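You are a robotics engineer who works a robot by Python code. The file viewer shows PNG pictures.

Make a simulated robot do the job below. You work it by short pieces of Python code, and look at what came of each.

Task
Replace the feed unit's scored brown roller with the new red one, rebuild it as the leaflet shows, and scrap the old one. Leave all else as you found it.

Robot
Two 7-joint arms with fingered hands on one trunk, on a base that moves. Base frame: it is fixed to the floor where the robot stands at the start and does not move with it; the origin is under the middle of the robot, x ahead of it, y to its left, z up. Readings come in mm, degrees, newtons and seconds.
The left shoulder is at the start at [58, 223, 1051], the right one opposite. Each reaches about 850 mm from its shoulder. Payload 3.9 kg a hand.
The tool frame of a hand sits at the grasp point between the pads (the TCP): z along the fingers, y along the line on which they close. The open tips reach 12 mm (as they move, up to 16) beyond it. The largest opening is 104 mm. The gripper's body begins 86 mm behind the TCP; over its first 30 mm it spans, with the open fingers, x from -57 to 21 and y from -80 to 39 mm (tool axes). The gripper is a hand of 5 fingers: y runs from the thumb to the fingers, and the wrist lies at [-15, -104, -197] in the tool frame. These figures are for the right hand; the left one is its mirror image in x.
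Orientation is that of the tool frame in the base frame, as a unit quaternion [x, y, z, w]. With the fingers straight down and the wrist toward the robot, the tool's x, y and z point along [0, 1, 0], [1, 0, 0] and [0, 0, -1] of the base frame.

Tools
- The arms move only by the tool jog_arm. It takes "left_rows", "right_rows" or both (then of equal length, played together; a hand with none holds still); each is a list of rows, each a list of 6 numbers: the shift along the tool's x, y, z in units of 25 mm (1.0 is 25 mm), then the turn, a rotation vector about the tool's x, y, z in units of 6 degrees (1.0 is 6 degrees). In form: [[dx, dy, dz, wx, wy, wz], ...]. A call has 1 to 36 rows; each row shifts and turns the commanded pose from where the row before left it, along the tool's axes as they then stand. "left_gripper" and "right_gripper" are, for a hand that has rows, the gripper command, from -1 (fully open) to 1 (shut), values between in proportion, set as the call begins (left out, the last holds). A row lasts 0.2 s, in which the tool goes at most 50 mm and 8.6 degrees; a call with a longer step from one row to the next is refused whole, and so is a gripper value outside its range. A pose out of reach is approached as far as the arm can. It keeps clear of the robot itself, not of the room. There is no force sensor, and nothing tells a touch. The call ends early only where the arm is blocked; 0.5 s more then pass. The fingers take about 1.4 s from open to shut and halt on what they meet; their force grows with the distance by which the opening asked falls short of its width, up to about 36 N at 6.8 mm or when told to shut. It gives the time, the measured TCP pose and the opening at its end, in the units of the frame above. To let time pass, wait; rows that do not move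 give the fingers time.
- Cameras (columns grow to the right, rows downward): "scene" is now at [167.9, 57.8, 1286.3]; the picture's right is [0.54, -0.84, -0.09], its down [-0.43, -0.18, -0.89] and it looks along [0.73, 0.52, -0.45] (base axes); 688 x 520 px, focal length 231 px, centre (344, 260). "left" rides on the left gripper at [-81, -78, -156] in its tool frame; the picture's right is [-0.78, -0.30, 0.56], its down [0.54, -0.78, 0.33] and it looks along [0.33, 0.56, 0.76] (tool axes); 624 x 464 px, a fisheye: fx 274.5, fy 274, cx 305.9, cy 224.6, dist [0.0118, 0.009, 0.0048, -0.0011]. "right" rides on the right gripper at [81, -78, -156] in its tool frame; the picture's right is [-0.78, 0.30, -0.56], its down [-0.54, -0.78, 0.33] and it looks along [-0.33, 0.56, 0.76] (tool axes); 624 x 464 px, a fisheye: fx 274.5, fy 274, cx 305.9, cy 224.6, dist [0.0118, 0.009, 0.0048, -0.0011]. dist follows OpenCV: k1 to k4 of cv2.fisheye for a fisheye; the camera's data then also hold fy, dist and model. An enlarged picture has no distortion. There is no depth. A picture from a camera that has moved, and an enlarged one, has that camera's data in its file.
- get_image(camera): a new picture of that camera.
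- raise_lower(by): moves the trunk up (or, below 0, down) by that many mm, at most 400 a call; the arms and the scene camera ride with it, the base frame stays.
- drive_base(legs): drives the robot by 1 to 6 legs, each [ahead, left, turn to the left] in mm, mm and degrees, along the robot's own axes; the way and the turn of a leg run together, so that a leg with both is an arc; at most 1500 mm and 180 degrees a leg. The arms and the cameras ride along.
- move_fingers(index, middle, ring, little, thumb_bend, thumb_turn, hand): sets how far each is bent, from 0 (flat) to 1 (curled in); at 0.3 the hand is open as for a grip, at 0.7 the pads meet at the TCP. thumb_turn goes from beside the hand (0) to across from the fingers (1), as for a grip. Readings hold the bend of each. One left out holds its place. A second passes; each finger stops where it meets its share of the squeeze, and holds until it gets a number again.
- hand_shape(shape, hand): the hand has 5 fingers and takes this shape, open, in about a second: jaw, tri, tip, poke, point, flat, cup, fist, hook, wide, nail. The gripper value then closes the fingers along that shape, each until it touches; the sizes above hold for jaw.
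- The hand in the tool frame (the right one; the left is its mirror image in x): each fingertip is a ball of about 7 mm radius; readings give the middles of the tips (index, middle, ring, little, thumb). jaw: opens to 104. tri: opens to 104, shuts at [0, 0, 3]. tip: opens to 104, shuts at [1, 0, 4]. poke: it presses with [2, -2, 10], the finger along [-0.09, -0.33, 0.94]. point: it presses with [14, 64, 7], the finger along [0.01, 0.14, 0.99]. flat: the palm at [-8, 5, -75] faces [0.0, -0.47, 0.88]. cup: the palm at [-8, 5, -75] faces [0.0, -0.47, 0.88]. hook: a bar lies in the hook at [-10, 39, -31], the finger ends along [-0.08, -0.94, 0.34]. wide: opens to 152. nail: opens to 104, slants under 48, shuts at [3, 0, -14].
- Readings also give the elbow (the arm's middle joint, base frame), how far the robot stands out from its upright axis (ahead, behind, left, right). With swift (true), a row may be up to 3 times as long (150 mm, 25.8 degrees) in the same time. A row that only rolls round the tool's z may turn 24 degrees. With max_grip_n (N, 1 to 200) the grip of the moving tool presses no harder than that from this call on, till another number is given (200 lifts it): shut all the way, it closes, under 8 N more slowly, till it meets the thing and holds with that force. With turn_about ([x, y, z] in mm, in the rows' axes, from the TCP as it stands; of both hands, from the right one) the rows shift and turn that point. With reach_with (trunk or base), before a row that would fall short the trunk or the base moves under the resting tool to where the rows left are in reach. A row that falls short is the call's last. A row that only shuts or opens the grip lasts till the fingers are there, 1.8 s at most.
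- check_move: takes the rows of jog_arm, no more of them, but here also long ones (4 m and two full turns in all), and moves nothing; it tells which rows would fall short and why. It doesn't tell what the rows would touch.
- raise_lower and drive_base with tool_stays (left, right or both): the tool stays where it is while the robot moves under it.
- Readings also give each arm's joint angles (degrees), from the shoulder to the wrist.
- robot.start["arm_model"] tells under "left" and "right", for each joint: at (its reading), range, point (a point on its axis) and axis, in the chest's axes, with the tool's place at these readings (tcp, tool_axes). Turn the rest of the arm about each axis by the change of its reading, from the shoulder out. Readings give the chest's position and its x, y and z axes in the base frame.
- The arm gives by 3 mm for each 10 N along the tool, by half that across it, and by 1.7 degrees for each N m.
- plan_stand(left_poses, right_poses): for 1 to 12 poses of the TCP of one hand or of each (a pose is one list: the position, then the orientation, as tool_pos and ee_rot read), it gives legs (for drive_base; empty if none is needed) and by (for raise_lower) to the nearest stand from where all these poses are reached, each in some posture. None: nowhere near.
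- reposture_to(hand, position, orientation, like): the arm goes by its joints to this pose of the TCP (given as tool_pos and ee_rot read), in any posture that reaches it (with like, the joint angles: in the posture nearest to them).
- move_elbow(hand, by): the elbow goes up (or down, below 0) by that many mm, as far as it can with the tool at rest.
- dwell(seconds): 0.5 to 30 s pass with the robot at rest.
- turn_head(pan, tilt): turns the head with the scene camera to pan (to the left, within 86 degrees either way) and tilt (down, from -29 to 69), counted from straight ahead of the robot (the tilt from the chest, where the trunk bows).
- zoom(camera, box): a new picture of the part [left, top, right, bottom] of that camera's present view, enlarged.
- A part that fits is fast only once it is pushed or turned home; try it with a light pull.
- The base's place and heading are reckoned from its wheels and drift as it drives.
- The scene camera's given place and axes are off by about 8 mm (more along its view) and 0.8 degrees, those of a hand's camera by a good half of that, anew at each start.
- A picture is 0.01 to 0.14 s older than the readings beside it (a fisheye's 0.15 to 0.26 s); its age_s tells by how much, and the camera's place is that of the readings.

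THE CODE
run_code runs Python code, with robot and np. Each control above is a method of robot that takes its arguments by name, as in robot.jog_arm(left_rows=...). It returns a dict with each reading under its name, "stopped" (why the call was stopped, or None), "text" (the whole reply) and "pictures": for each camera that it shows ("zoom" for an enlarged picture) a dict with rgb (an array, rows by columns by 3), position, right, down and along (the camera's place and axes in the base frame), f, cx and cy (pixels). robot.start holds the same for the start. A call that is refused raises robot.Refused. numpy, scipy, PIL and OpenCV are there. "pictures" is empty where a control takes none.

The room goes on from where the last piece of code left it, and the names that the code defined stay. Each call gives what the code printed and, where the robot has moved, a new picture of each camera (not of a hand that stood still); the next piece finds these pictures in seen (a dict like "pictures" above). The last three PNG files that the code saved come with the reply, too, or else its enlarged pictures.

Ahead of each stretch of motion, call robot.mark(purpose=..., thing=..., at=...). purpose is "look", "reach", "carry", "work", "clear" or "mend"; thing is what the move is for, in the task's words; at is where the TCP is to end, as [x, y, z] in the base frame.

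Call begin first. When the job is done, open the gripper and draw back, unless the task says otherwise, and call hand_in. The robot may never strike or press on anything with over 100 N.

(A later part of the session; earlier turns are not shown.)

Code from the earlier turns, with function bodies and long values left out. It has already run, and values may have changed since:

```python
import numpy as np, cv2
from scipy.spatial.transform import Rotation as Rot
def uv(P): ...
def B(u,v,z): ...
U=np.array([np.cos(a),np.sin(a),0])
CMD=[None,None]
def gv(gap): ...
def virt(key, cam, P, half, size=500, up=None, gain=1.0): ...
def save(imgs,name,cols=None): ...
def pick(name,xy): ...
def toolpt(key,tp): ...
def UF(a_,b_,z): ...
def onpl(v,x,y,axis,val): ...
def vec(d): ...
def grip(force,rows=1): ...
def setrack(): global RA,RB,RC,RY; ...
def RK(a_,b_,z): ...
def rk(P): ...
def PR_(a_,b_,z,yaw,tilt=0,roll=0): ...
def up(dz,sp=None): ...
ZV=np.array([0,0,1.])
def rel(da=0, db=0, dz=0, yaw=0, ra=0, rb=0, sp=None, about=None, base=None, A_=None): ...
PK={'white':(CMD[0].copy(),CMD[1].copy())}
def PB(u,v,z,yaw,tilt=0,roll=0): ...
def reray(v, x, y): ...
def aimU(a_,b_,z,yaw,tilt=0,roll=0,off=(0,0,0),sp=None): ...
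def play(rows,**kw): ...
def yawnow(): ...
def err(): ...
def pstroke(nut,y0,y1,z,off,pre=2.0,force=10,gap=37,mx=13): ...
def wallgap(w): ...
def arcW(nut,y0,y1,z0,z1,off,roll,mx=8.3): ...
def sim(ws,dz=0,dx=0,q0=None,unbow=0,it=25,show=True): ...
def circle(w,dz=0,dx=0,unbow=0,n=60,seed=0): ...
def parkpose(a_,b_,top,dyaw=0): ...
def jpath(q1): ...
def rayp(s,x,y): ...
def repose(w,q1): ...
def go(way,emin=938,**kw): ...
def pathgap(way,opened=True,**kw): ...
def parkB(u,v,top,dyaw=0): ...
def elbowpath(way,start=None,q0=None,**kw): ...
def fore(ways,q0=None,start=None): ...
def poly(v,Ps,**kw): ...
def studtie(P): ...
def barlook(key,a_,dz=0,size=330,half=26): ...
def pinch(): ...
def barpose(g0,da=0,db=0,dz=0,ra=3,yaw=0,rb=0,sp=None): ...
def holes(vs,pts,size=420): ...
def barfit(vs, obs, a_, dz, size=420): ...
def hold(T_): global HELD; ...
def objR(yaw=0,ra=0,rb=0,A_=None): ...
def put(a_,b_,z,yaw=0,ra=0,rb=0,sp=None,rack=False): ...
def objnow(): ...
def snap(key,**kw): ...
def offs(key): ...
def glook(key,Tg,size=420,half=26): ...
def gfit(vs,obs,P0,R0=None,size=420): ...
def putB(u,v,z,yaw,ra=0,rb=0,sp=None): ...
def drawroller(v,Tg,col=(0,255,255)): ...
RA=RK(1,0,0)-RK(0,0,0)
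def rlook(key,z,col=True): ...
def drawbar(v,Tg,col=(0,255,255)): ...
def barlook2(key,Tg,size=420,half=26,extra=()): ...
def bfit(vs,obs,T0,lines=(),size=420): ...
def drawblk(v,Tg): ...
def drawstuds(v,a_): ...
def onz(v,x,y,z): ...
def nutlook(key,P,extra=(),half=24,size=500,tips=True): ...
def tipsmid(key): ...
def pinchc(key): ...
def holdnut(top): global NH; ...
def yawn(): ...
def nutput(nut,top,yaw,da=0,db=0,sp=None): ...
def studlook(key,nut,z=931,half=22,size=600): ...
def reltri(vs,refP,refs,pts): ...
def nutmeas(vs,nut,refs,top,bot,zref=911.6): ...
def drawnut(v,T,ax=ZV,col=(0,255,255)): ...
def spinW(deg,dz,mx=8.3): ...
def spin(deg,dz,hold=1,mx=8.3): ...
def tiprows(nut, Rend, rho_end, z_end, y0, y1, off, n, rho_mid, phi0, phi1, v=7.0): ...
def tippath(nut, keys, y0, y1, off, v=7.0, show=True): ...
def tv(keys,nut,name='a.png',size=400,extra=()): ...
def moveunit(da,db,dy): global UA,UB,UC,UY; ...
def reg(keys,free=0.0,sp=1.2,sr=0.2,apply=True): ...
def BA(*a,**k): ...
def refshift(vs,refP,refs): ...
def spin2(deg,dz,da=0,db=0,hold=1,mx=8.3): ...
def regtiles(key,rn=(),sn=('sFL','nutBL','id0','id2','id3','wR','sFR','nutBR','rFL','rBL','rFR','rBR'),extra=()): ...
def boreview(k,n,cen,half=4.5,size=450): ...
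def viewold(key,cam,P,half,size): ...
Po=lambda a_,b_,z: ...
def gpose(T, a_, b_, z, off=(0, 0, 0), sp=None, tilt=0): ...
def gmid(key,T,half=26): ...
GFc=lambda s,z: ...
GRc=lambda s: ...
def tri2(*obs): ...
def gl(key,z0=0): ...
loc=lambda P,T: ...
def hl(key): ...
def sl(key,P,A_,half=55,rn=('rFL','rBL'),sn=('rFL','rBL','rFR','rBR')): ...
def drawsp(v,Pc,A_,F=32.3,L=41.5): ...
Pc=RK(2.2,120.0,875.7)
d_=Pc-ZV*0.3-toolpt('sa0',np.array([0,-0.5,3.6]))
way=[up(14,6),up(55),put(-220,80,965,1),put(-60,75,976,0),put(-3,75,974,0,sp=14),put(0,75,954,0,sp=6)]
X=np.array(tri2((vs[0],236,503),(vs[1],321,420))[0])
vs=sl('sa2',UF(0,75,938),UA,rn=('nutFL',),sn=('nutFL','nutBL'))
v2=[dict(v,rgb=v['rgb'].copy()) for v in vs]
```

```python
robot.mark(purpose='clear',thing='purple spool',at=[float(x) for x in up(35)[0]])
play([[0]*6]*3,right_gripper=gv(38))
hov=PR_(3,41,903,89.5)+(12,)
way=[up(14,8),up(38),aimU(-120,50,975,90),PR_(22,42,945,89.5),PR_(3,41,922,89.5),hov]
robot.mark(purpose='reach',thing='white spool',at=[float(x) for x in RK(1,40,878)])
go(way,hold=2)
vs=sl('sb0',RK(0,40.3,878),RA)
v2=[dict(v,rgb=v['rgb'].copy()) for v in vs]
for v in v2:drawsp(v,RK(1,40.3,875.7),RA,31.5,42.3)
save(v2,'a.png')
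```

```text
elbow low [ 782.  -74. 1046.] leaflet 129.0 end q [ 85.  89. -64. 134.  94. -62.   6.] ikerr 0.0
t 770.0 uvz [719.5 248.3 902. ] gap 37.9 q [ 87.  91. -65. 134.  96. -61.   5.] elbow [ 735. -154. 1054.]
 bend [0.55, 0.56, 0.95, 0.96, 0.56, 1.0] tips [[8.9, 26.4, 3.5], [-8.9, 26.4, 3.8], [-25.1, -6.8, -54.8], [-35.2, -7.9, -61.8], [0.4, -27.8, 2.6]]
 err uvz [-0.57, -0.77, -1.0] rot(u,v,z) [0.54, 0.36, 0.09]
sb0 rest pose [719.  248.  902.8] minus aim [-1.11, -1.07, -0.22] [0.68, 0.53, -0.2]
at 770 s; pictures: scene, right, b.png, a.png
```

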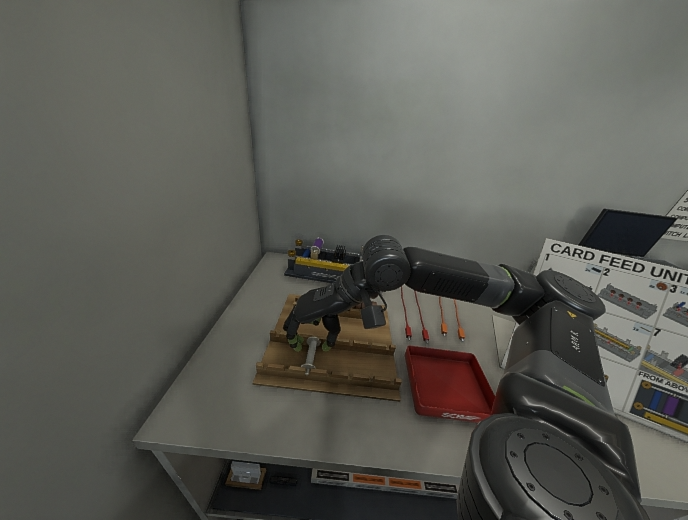

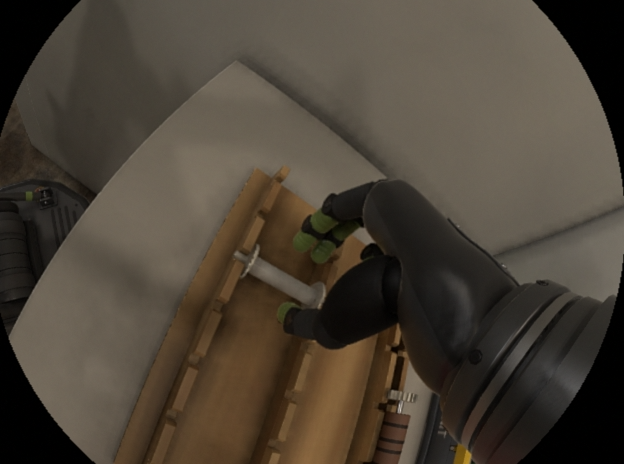

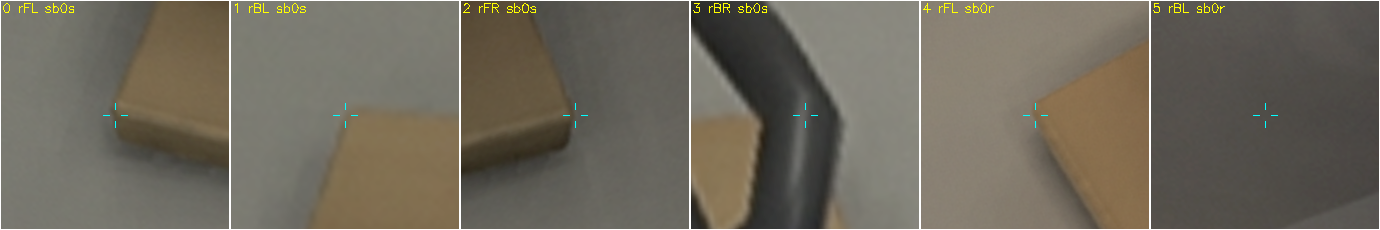

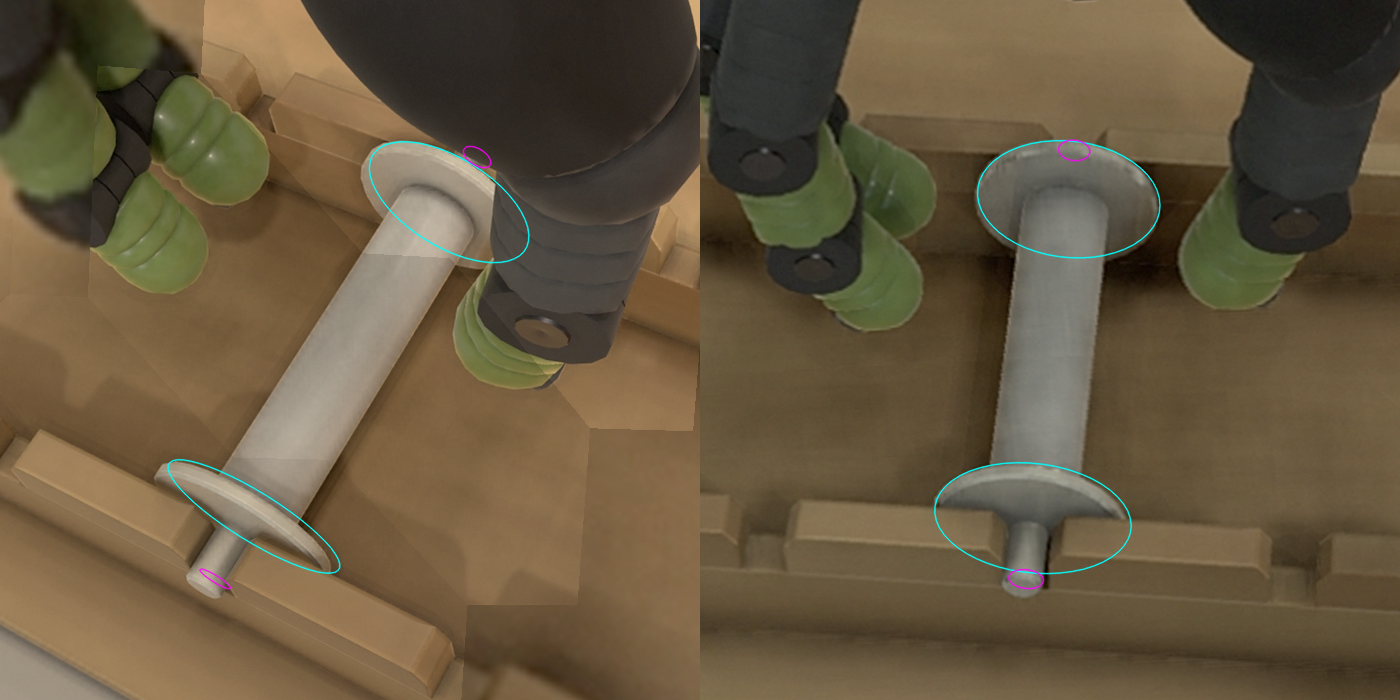

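```python
pick('b.png',[(115,109),(345,109),(573,110),(1033,104)]);reg('sb0');offs('sb0')
a1,a2=rk(UF(*onz(vs[0],203,588,875.7))),rk(UF(*onz(vs[1],322,586,875.7)));print(a1,a2)
Pc=RK(*(a1+a2)/2)+RA*42.3;print(rk(Pc))
d_=Pc-ZV*0.3-toolpt('sb0',np.array([0,-0.5,3.6]));print(vec(d_));assert np.abs(d_[:2]).max()<5
go([(CMD[0]+d_*[1.1,1.1,0.35],CMD[1],8),(CMD[0]+d_*[1.1,1.1,1],CMD[1],7)],gap=28,quiet=True)
grip(10);print(err())
hold((Pc,objR(RY-UY)))
way=[up(14,6),up(55),put(-220,-25,965,1),put(-65,-72,976,0),put(-3,-75.5,974,0,sp=14),put(0,-75.5,954,0.3,sp=6)]
robot.mark(purpose='carry',thing='white spool',at=[float(x) for x in put(0,-75.5,938.5)[0]])
go(way,hold=2)
vs=sl('sb1',UF(0,-75,950),UA,rn=('nutFR','wR','nutFL'),sn=('nutFL','nutBL','nutFR','wR','id1','id2'))
```

```text
cost 0.4 unit [0.0, 0.0, 0.0] worst [('rFL', 'sb0', 's', 0.06), ('rFR', 'sb0', 's', 0.03), ('rFL', 'sb0', 'r', 0.03)] {('sb0', 'right'): [-0.01, -0.65, -0.53, -0.03, -0.02, 0.03], ('sb0', 'scene'): [-0.1, -0.09, -0.14, -0.02, 0.03, 0.0]}
sb0 true [-341.7    5.1  902.3] true-aim [-1.24, -1.77, -0.75] rot [0.6, 0.56, -0.18]
[-43.7  40.2 875.7] [-43.2  40.6 875.7]
[ -1.1  40.4 875.7]
[ -2.8   1.4 -23.2]
t 772.6 uvz [716.2 249.8 878.4] gap 12.3 q [ 84.  91. -68. 136.  91. -57.   6.] elbow [ 736. -155. 1050.]
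 bend [0.67, 0.67, 0.95, 0.96, 0.64, 1.0] tips [[9.2, 11.2, 3.3], [-8.5, 11.6, 3.8], [-25.1, -6.8, -54.8], [-35.2, -7.9, -61.8], [0.6, -16.7, 2.9]]
[-0.9 -1.1 -1.4]
elbow low [ 737. -155. 1049.] leaflet 132.0 end q [ 99.  68. -58.  45. 100. -92. -57.] ikerr 0.0
t 777.5 uvz [1054.4  144.3  955.7] gap 8.6 q [100.  70. -62.  46. 103. -91. -58.] elbow [ 789.  -52. 1058.]
 bend [0.68, 0.68, 1.0, 1.0, 0.65, 1.0] tips [[9.1, 8.1, 4.3], [-8.8, 10.1, 4.3], [-25.3, -3.8, -64.7], [-36.8, -5.9, -71.7], [0.2, -14.3, 3.2]]
 err uvz [-0.44, 0.3, -2.35] rot(u,v,z) [0.5, 0.12, 0.34]
sb1 rest pose [1053.7  142.5  956.2] minus aim [-1.11, -1.47, -1.89] [0.52, 0.14, 0.07]
at 778 s; pictures: scene, right, a.png, b.png
```

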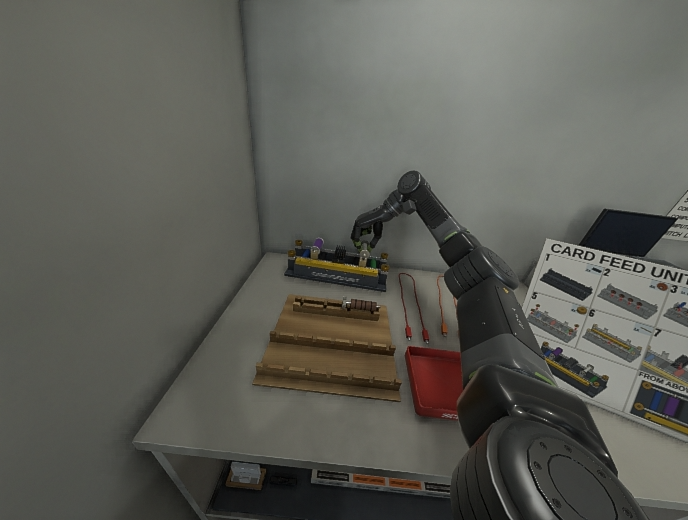

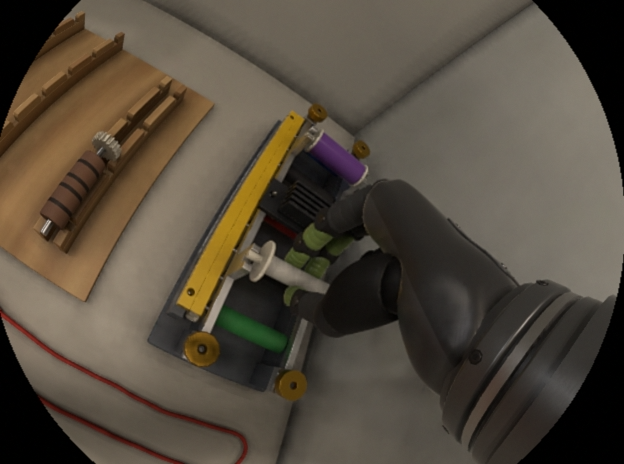

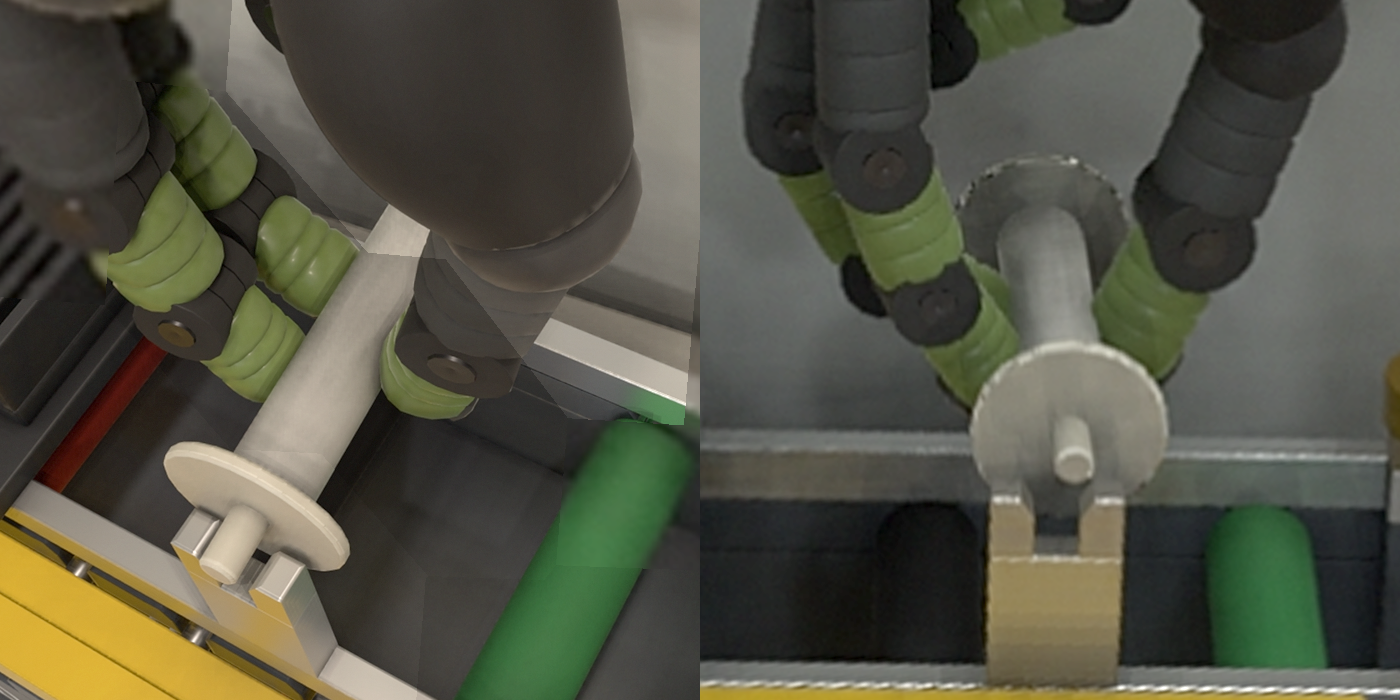

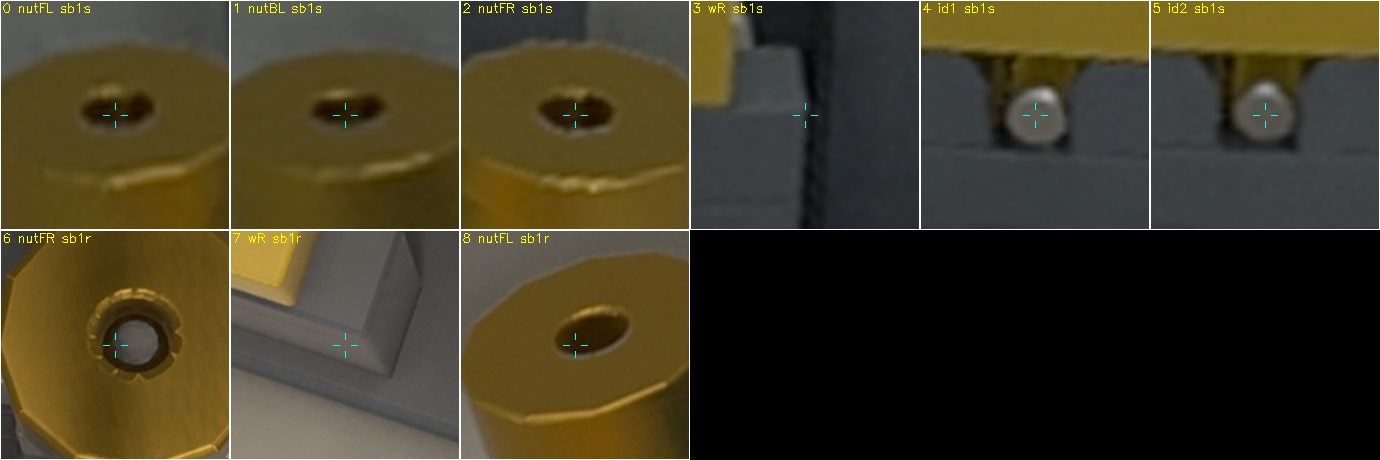

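```python
pick('b.png',[(117,110),(347,110),(575,112),(804,110),(1035,117),(1264,113),(134,334),(363,331),(592,332)]);reg('sb1');offs('sb1')
print('axle end',tri2((vs[0],219,573),(vs[1],375,466)),'flange',tri2((vs[0],250,518),(vs[1],370,430)),'prong',tri2((vs[0],272,600),(vs[1],424,505)),'prongL',tri2((vs[0],172,542),(vs[1],291,503)))
print('slot floor',onpl(vs[1],356,560,0,-41),'far flange',onpl(vs[1],343,236,0,31),'near flange',onpl(vs[1],370,430,0,-31.5))
```

```text
cost 5.3 unit [0.0, -0.0, -0.0] worst [('id1', 'sb1', 's', 0.44), ('nutFR', 'sb1', 'r', 0.27), ('wR', 'sb1', 'r', 0.27)] {('sb1', 'right'): [-1.75, 1.02, -0.49, -0.26, 0.02, 0.05], ('sb1', 'scene'): [-0.04, -0.07, -0.01, -0.02, 0.01, 0.0]}
sb1 true [ -1.2 -73.2 955.7] true-aim [-2.34, -0.04, -2.38] rot [0.27, 0.28, 0.11]
axle end ([-43.56, -77.91, 953.15], 0.34) flange ([-34.76, -77.47, 954.38], 0.41) prong ([-41.88, -84.84, 946.14], 0.79) prongL ([-41.01, -65.46, 945.33], 0.37)
slot floor [-41.  -75.5 935.6] far flange [ 31.  -74.3 954.8] near flange [-31.5 -77.3 952.8]
at 778 s; pictures: none, as the robot has not moved
```

```python
go([rel(1.1,0.6,-2,-2.4,sp=2.5),rel(1.1,0.6,-15.2,-2.4,sp=3.5)],step=3.5,hold=2)
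vs=sl('sb2',UF(0,-75,938),UA,rn=('nutFR',),sn=('nutFL','nutBL'))
v2=[dict(v,rgb=v['rgb'].copy()) for v in vs]
for v in v2:drawsp(v,UF(0,-75.3,938.6),UA,31.5,42)
save(v2,'a.png')
```

```text
elbow low [ 787.  -61. 1051.] leaflet 999.0 end q [ 98.  71. -63.  48. 103. -87. -55.] ikerr 0.0
t 779.0 uvz [1055.7  144.   939.7] gap 9.5 q [ 97.  71. -62.  49. 104. -87. -55.] elbow [ 786.  -61. 1052.]
 bend [0.68, 0.68, 1.0, 1.0, 0.65, 1.0] tips [[9.1, 8.1, 4.3], [-8.8, 10.1, 4.3], [-25.3, -3.8, -64.7], [-36.8, -5.9, -71.7], [0.2, -14.3, 3.2]]
 err uvz [-0.3, -0.53, -3.15] rot(u,v,z) [0.53, 0.22, 0.29]
sb2 rest pose [1056.1  144.   940.2] minus aim [0.14, -0.5, -2.63] [0.56, 0.16, -0.02]
at 779 s; pictures: scene, right, b.png, a.png
```

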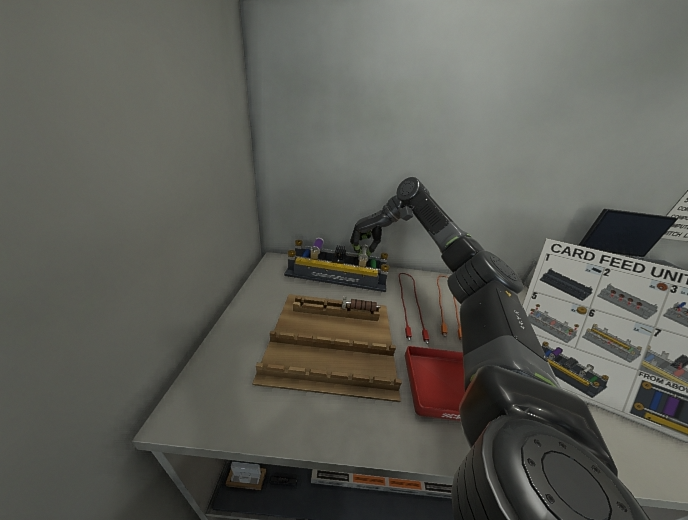

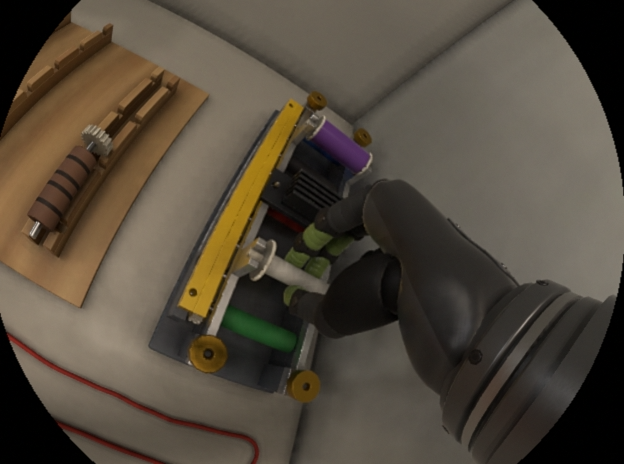

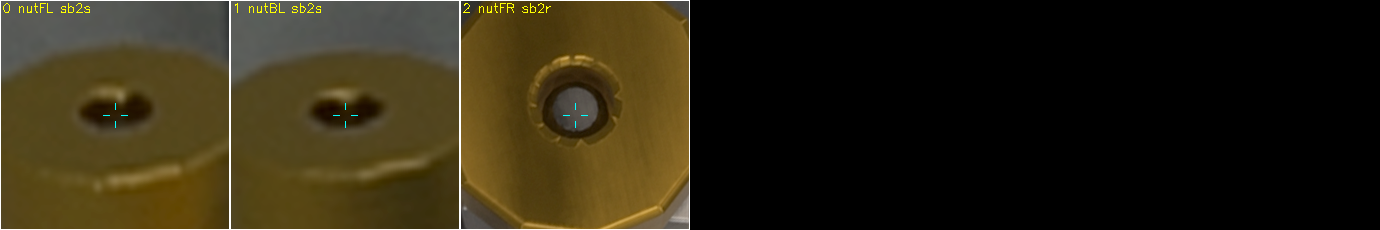

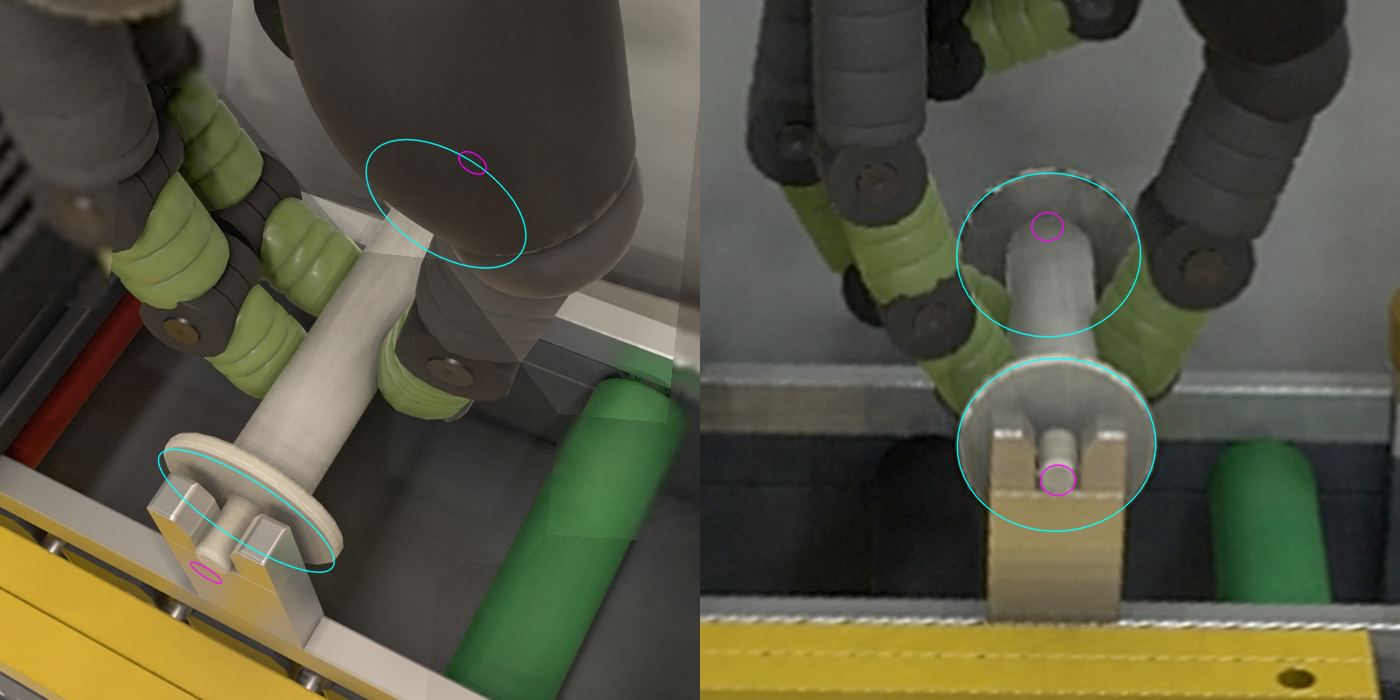

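```python
Pb,Rb=PK['brown']
w1=[up(14,8),up(36),aimU(-110,-85,972,50),(Pb+ZV*48+U*8,Rb),(Pb+ZV*24,Rb,12)]
def lfmin(way,q0=None,start=None):
    E=elbowpath(way,start=start,q0=q0);lf=((E[:,0]-767)*-0.914+(E[:,1]+182)*0.405+(E[:,2]-851)*0.62)*0.85
    lf=np.where((E[:,0]-767)*0.405+(E[:,1]+182)*0.914>70,999,lf);return E,lf.min().round()
E,l=lfmin(w1+[(Pb,Rb)]);print(E[-1].round(),l);qb=E[-1,4:]
for yw in (0,20,45,70,90):
  for (u_,v_) in ((705,-30),(715,-15)):
    E,l=lfmin([(Pb+ZV*45,Rb),PB(u_+15,v_+20,945,yw),PB(u_,v_,915,yw),PB(u_,v_,871,yw)],qb,(Pb,Rb));print(yw,(u_,v_),'elbow',E[-1,:3].round(),'low',E[:,2].min().round(),'leaf',l,'q',E[-1,4:].round(),'err',E[:,3].max().round(1))
print(robot.start['arm_model']['right'].keys() if isinstance(robot.start['arm_model']['right'],dict) else '')
am=robot.start['arm_model']['right'];print([j['range'] for j in am['joints']] if 'joints' in am else am)
```

```text
[ 719. -178. 1055.    0.   89.   95.  -69.  130.   61.  -91.   84.] 132.0
0 (705, -30) elbow [ 470. -263.  924.] low 924.0 leaf 144.0 q [127. 147. -86. 144.  67. -96.  48.] err 81.6
0 (715, -15) elbow [ 456. -280.  983.] low 983.0 leaf 144.0 q [114. 147. -85. 144.  65. -86.  57.] err 98.3
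20 (705, -30) elbow [ 495. -234.  869.] low 869.0 leaf 144.0 q [ 142.  147.  -84.  144.   78. -101.   20.] err 50.4
20 (715, -15) elbow [ 466. -268.  936.] low 936.0 leaf 144.0 q [125. 147. -86. 144.  76. -85.  28.] err 53.6
45 (705, -30) elbow [ 493. -236.  872.] low 872.0 leaf 144.0 q [141. 147. -84. 144.  92. -98.  -6.] err 36.4
45 (715, -15) elbow [ 467. -266.  932.] low 932.0 leaf 144.0 q [126. 147. -86. 144.  92. -81.  -3.] err 23.3
70 (705, -30) elbow [ 464. -270.  945.] low 945.0 leaf 144.0 q [123. 147. -86. 136. 108. -84. -33.] err 19.1
70 (715, -15) elbow [ 457. -279.  977.] low 977.0 leaf 144.0 q [115. 147. -86. 137. 109. -76. -32.] err 3.3
90 (705, -30) elbow [ 470. -279.  976.] low 976.0 leaf 144.0 q [116. 145. -87. 130. 118. -86. -52.] err 0.0
90 (715, -15) elbow [ 487. -281.  987.] low 987.0 leaf 144.0 q [114. 141. -88. 130. 117. -82. -50.] err 0.0
dict_keys(['at', 'range', 'point', 'axis', 'slides', 'tcp', 'tool_axes'])
{'at': [127.06, 13.52, -84.82, 107.91, -97.97, 95.56, -86.43], 'range': [[-66.0, 170.0], [-23.0, 147.0], [-147.0, 147.0], [2.0, 144.0], [-164.0, 164.0], [-115.0, 115.0], [-172.0, 172.0]], 'point': [[37.7, -154.9, 0.2], [37.7, -224.4, 0.1], [113.8, -247.4, 57.8], [294.1, -281.8, 196.8], [298.6, -184.2, 211.5], [275.2, 20.0, 216.2], [315.2, 20.1, 178.5]], 'axis': [[0.0002, -1.0, -0.0012], [0.6044, 0.0011, -0.7967], [0.7746, -0.2344, 0.5874], [-0.6188, -0.089, 0.7805], [-0.1139, 0.9932, 0.0229], [-0.684, -0.0616, -0.7269], [0.7282, 0.0018, -0.6853]], 'slides': [False, False, False, False, False, False, False], 'tcp': [411.5, 35.5, 39.5], 'tool_axes': [[-0.0009, 1.0, 0.0016], [0.9856, 0.0006, 0.1691], [0.1691, 0.0018, -0.9856]]}
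at 779 s; pictures: none, as the robot has not moved
```

```python
va=virt('nd0','scene',B(705,-35,865),130,700);vb=virt('nd0','right',B(705,-35,865),130,700)
save([va,vb],'a.png')
v1=virt('sb2','right',RK(149,-50,895),70,700);v2_=virt('sb2','scene',RK(149,-50,895),70,700);save([v1,v2_],'b.png')
```

```text
at 779 s; pictures: a.png, b.png
```

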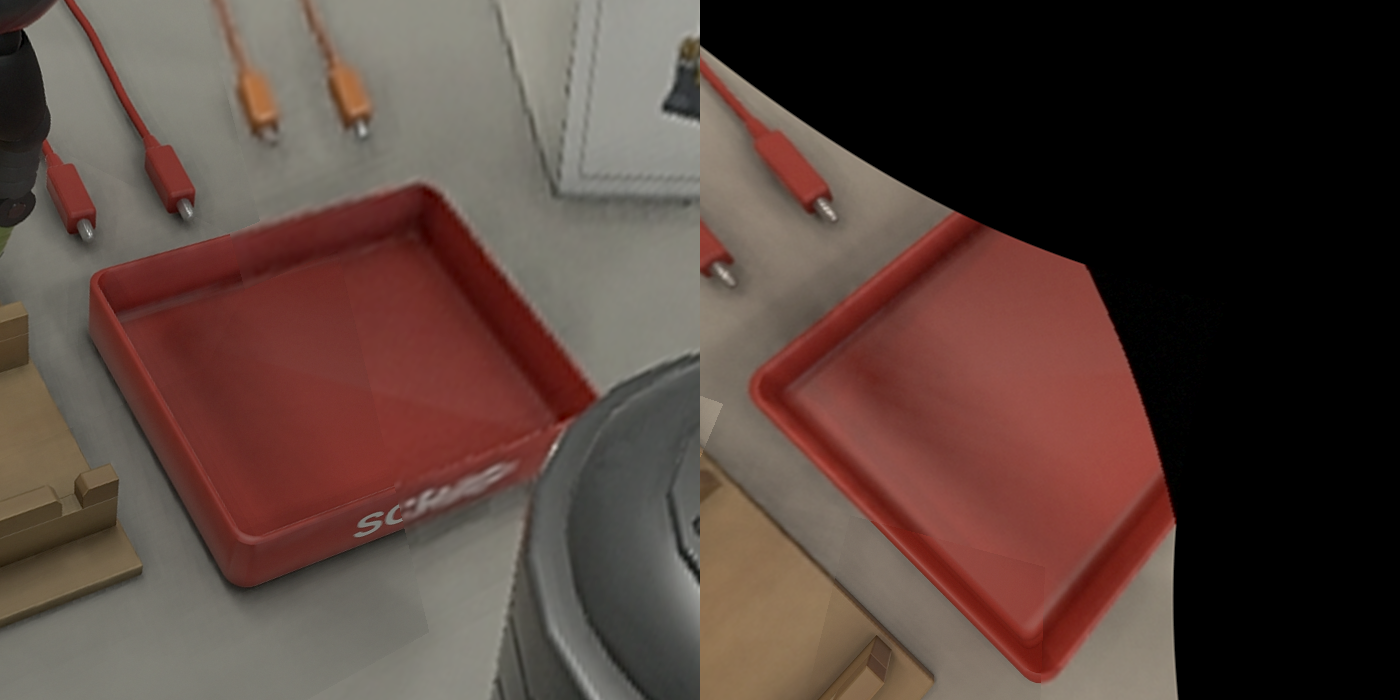

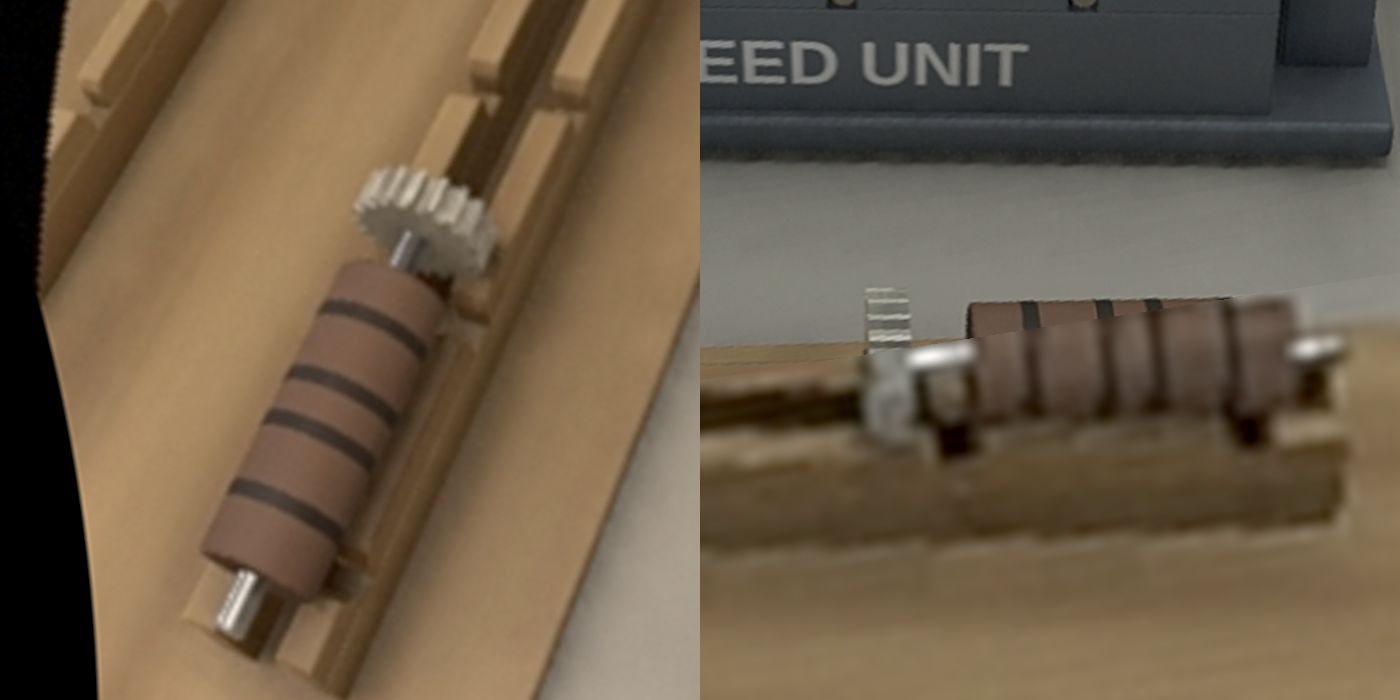

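```python
T_uv=lambda X:uv(UF(*X))
bl=tri2((va,91,274),(vb,50,383));fl=tri2((va,240,546),(vb,340,684));print('rim BL',T_uv(bl[0]),bl[1],'rim FL',T_uv(fl[0]),fl[1])
zr=(bl[0][2]+fl[0][2])/2
print('rim BR',T_uv(onz(va,428,180,zr)),'FR~',T_uv(onz(va,608,408,zr)),'floor BR',T_uv(onz(va,421,232,853.5)),'floor BL',T_uv(onz(vb,88,388,853.5)),'floor FL',T_uv(onz(vb,335,638,853.5)))
e=tri2((v1,229,630),(v2_,648,347));g=tri2((v1,412,236),(v2_,208,362));print('axle end',rk(UF(*e[0])),e[1],'gear face',rk(UF(*g[0])),g[1])
for yw in (90,100,110,125,140):
  for (u_,v_) in ((705,-30),(708,-15)):
    E,l=lfmin([(Pb+ZV*45,Rb),PB(790,60,950,yw*0.6),PB(u_+15,v_+15,940,yw),PB(u_,v_,915,yw),PB(u_,v_,871,yw)],qb,(Pb,Rb));print(yw,(u_,v_),'elbow',E[-1,:3].round(),'low',E[:,2].min().round(),'leaf',l,'q',E[-1,4:].round(),'err',E[:,3].max().round(1))
```

```text
rim BL [762.7  43.  879.6] 0.6 rim FL [637.5  46.8 878.1] 0.31
rim BR [ 761.8 -102.   878.9] FR~ [ 635.1 -100.6  878.9] floor BR [ 757.5 -101.5  853.5] floor BL [761.2  38.3 853.5] floor FL [638.6  40.6 853.5]
axle end [ 150.6 -110.   891.6] 0.94 gear face [149.4 -21.2 893.3] 0.44
90 (705, -30) elbow [ 470. -279.  977.] low 977.0 leaf 144.0 q [116. 145. -87. 130. 118. -86. -52.] err 0.0
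90 (708, -15) elbow [ 481. -281.  983.] low 983.0 leaf 144.0 q [115. 143. -88. 131. 117. -83. -50.] err 0.0
100 (705, -30) elbow [ 489. -280.  983.] low 983.0 leaf 144.0 q [115. 141. -88. 128. 120. -89. -60.] err 0.0
100 (708, -15) elbow [ 500. -281.  989.] low 989.0 leaf 144.0 q [114. 139. -88. 129. 120. -86. -58.] err 0.0
110 (705, -30) elbow [ 508. -280.  990.] low 990.0 leaf 144.0 q [114. 138. -89. 125. 123. -93. -68.] err 0.0
110 (708, -15) elbow [ 519. -280.  996.] low 996.0 leaf 144.0 q [113. 136. -89. 126. 123. -90. -66.] err 0.0
125 (705, -30) elbow [ 536. -278. 1001.] low 1001.0 leaf 144.0 q [112. 133. -89. 123. 125. -98. -79.] err 0.0
125 (708, -15) elbow [ 548. -276. 1007.] low 1007.0 leaf 144.0 q [111. 130. -90. 124. 125. -95. -77.] err 0.0
140 (705, -30) elbow [ 563. -273. 1012.] low 1012.0 leaf 144.0 q [ 110.  128.  -90.  121.  126. -103.  -89.] err 0.0
140 (708, -15) elbow [ 575. -270. 1017.] low 1017.0 leaf 144.0 q [ 109.  125.  -90.  122.  127. -100.  -87.] err 0.0
at 779 s; pictures: none, as the robot has not moved
```

```python
robot.mark(purpose='clear',thing='white spool',at=[float(x) for x in up(35)[0]])
play([[0]*6]*3,right_gripper=gv(37))
OFFr=np.array([-1.2,-0.5,-1.2])
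Rb2=PR_(0,0,0,0.7)[1];print(np.degrees(Rot.from_matrix(Rb2.T@Rb).as_rotvec()).round(1))
Pg=RK(150,-65,896.0)-UA*OFFr[0]-UB*OFFr[1]-ZV*OFFr[2]
w1=[up(14,8),up(36),aimU(-105,-85,972,52),(Pg+ZV*52+U*6,Rb2),(Pg+ZV*24,Rb2,12)]
robot.mark(purpose='reach',thing='scored brown roller',at=[float(x) for x in Pg])
go(w1,hold=2,rstep=8.3)
vs=sl('br0',RK(150,-62,895),RB,half=62,rn=('rBL','rBR','rFR'))
```

```text
[0.  2.9 0.2]
elbow low [ 761. -120. 1053.] leaflet 132.0 end q [ 91.  92. -66. 129.  63. -97.  80.] ikerr 0.0
t 784.9 uvz [867.7 143.7 919.2] gap 35.6 q [ 88.  93. -62. 129.  63. -96.  80.] elbow [ 728. -168. 1054.]
 bend [0.56, 0.56, 0.95, 0.96, 0.57, 1.0] tips [[8.6, 25.2, 3.9], [-7.9, 25.8, 4.6], [-24.9, -6.6, -55.7], [-36.3, -8.9, -61.6], [-0.1, -26.0, 2.8]]
 err uvz [-0.24, 0.71, -2.0] rot(u,v,z) [0.38, 0.26, 0.21]
br0 rest pose [867.9 142.8 918.2] minus aim [-0.06, -0.16, -2.96] [0.39, 0.23, 0.02]
at 785 s; pictures: scene, right, a.png, b.png
```

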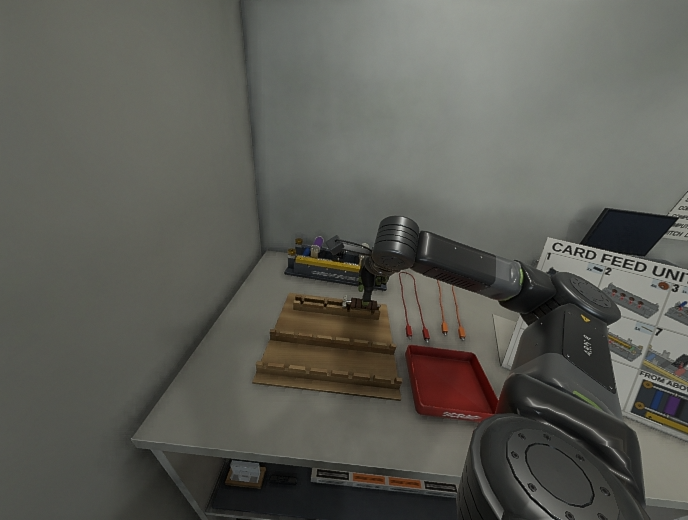

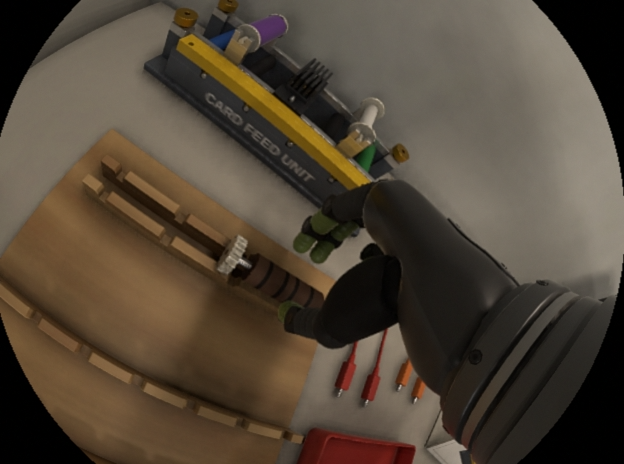

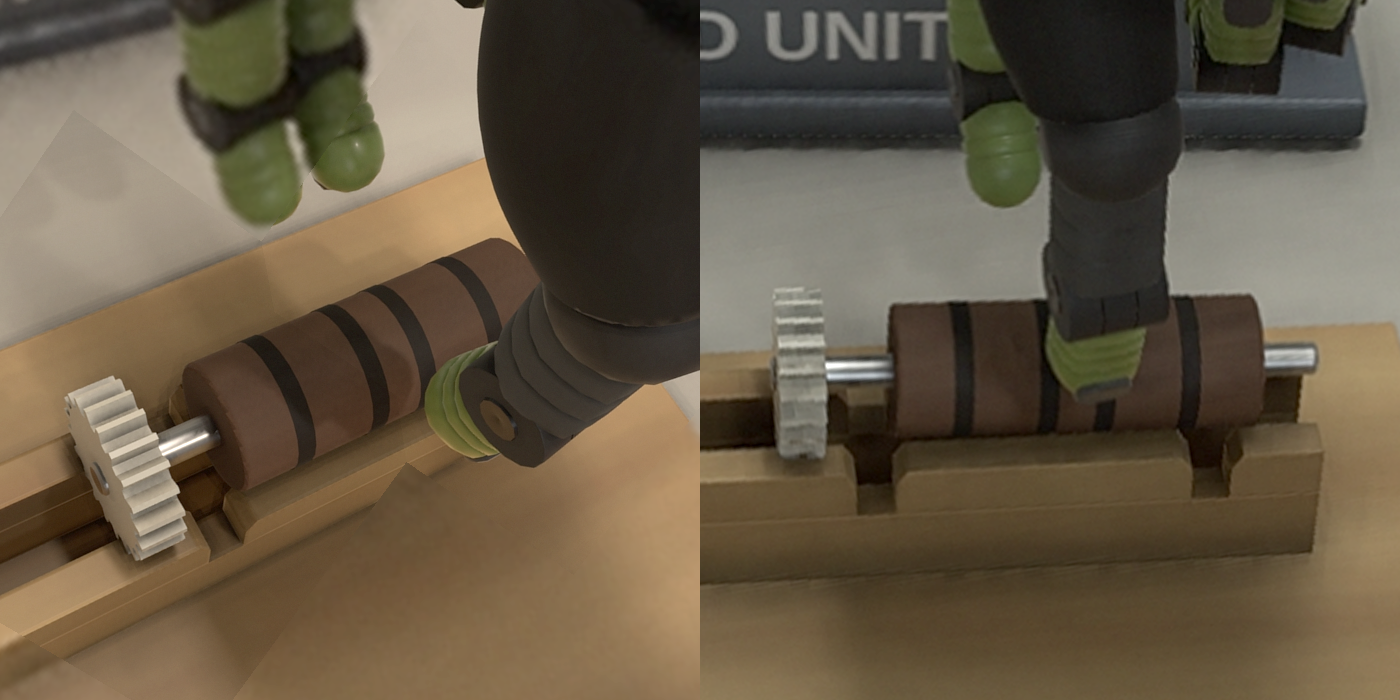

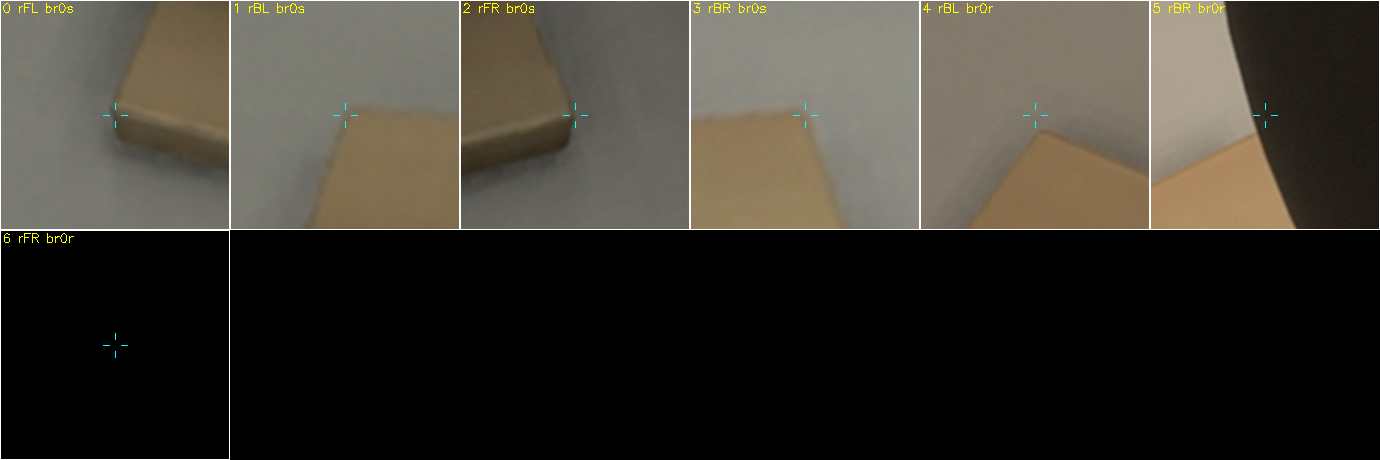

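```python
pick('b.png',[(114,109),(345,109),(574,110),(804,110),(1040,129)]);reg('br0');offs('br0')
X,e=tri2((vs[0],214,432),(vs[1],193,369));X=rk(UF(*X));print(X,e)
o,d=reray(vs[1],616,357);Xe=rk(o+d*((RK(X[0],0,0)-o)@RA)/(d@RA));print('end',Xe)
Pc=RK(X[0],X[1]-32,X[2]+(Xe[2]-X[2])*32/76);print('centre',rk(Pc))
d_=Pc+RB*3-ZV*0.3-toolpt('br0',np.array([0,-0.3,3.6]));print(vec(d_));assert np.abs(d_[:2]).max()<6 and -27<d_[2]<-17
go([(CMD[0]+d_*[1,1,0.35],CMD[1],8),(CMD[0]+d_,CMD[1],7)],quiet=True)
grip(12);print(err())
# object frame: origin at the middle of its whole length, a across it, b along it (gear at +b)
hold((Pc+RB*4.5,objR(RY-UY)))
way=[up(14,6),up(42),putB(800,70,945,45),putB(725,-5,935,95),putB(700,-24,915,105),putB(699.5,-25,893,105,sp=12)]
robot.mark(purpose='carry',thing='scored brown roller',at=[float(x) for x in putB(699.5,-25,867,105)[0]])
go(way,hold=2,rstep=8.3)
Tn=objnow();P=Tn[0]-ZV*15
snap('br1',rbox=None,sbox=None,rP=[P,P+Tn[1][:,1]*50,P-Tn[1][:,1]*50,B(637,46,878),B(762,43,878),B(637,-100,878)],sP=[P,B(637,46,878),B(762,43,878)])
vs=[virt('br1',c_,P,95,700,gain=1.15) for c_ in ('right','scene')];save(vs,'a.png')
```

```text
cost 0.6 unit [0.0, 0.0, 0.0] worst [('rFL', 'br0', 's', 0.09), ('rFR', 'br0', 's', 0.07), ('rBL', 'br0', 's', 0.04)] {('br0', 'right'): [0.17, 0.77, 0.59, 0.08, 0.0, -0.03], ('br0', 'scene'): [-0.1, -0.08, -0.17, -0.02, 0.02, 0.0]}
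br0 true [-184.8  -87.5  918.8] true-aim [0.35, 0.52, -2.37] rot [0.45, 0.24, -0.01]
[148.2 -33.6 893.1] 0.48
end [ 148.2 -109.9  891.3]
centre [148.2 -65.6 892.4]
[ -3.2   1.2 -23.2]
t 787.6 uvz [864.2 144.  895. ] gap 19.2 q [ 85.  94. -65. 130.  61. -93.  82.] elbow [ 722. -173. 1056.]
 bend [0.62, 0.63, 0.99, 1.0, 0.63, 1.0] tips [[8.8, 17.4, 4.2], [-8.8, 15.9, 4.9], [-25.1, -7.5, -61.0], [-35.4, -6.3, -66.6], [0.3, -16.6, 2.7]]
[-0.6 -0.5 -3. ]
elbow low [ 508. -282.  996.] leaflet 139.0 end q [112. 138. -82. 127. 126. -92. -61.] ikerr 0.0
t 792.1 uvz [700.6 -26.2 895.3] gap 18.2 q [117. 138. -84. 126. 124. -95. -61.] elbow [ 512. -275.  982.]
 bend [0.62, 0.62, 1.0, 1.0, 0.63, 1.0] tips [[8.8, 17.4, 4.2], [-9.0, 16.7, 3.9], [-24.7, -3.0, -66.2], [-36.8, -5.2, -71.4], [-0.8, -16.9, 3.5]]
 err uvz [-0.91, -1.64, -3.36] rot(u,v,z) [0.23, -0.01, 0.17]
br1 rest pose [700.9 -25.5 895.4] minus aim [-0.61, -0.92, -3.27] [0.22, 0.19, 0.02]
at 792 s; pictures: scene, right, a.png
```

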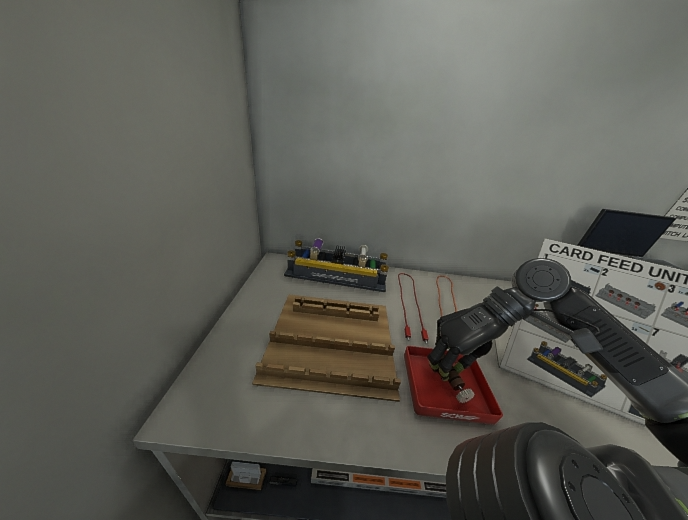

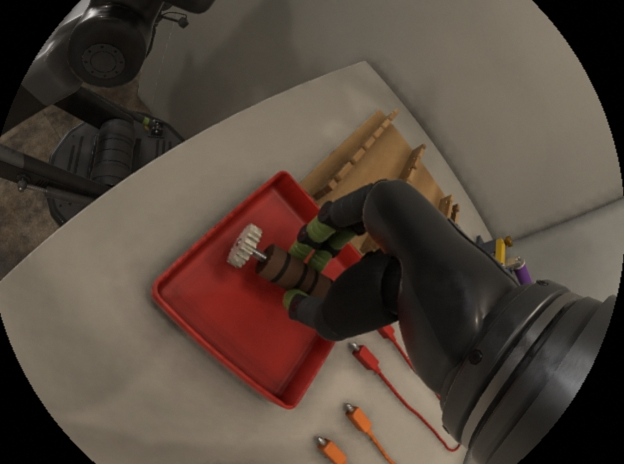

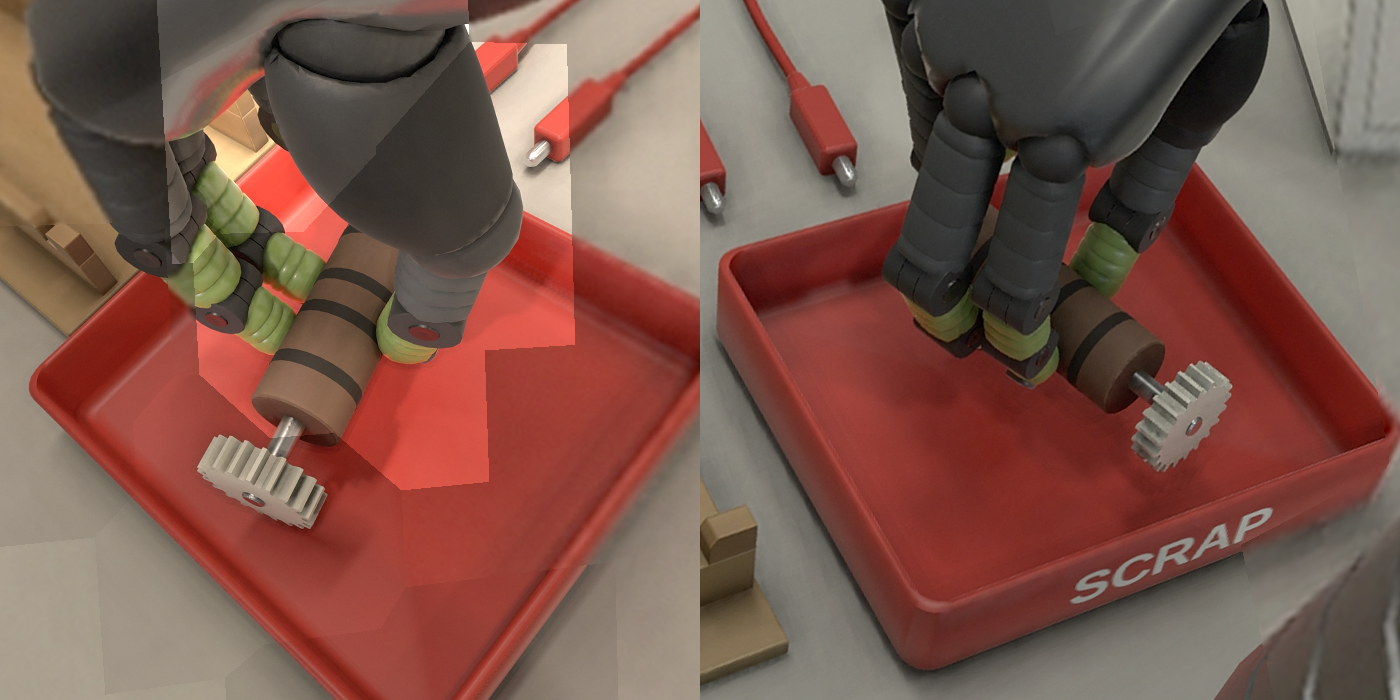

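```python
for n,o in dict(gear=((vs[0],254,498),(vs[1],493,425)),neck=((vs[0],293,421),(vs[1],436,378)),rimFL=((vs[0],31,383),(vs[1],222,606)),floorFL=((vs[0],78,418),(vs[1],245,600))).items():
    X,e=tri2(*o);print(n,T_uv(X),e)
print('floor BL by scene',[T_uv(onz(vs[1],62,318,z)) for z in (852,854,856)],'rim BL',T_uv(onz(vs[1],22,257,878.6)),'foot FL',T_uv(onz(vs[1],228,670,850.8)))
print('floor FL by hand',[T_uv(onz(vs[0],78,418,z)) for z in (852,854,856)])
```

```text
gear [652.9 -39.4 891. ] 0.63
neck [672.6 -33.7 891.2] 0.4
rimFL [637.9  45.6 879.4] 1.28
floorFL [641.1  34.6 868.4] 3.3
floor BL by scene [array([760.4,  31. , 852. ]), array([758.8,  31.8, 854. ]), array([757.2,  32.7, 856. ])] rim BL [763.6  42.7 878.6] foot FL [637.5  41.9 850.8]
floor FL by hand [array([637.9,  46.1, 852. ]), array([638. ,  44.4, 854. ]), array([638. ,  42.8, 856. ])]
at 792 s; pictures: none, as the robot has not moved
```

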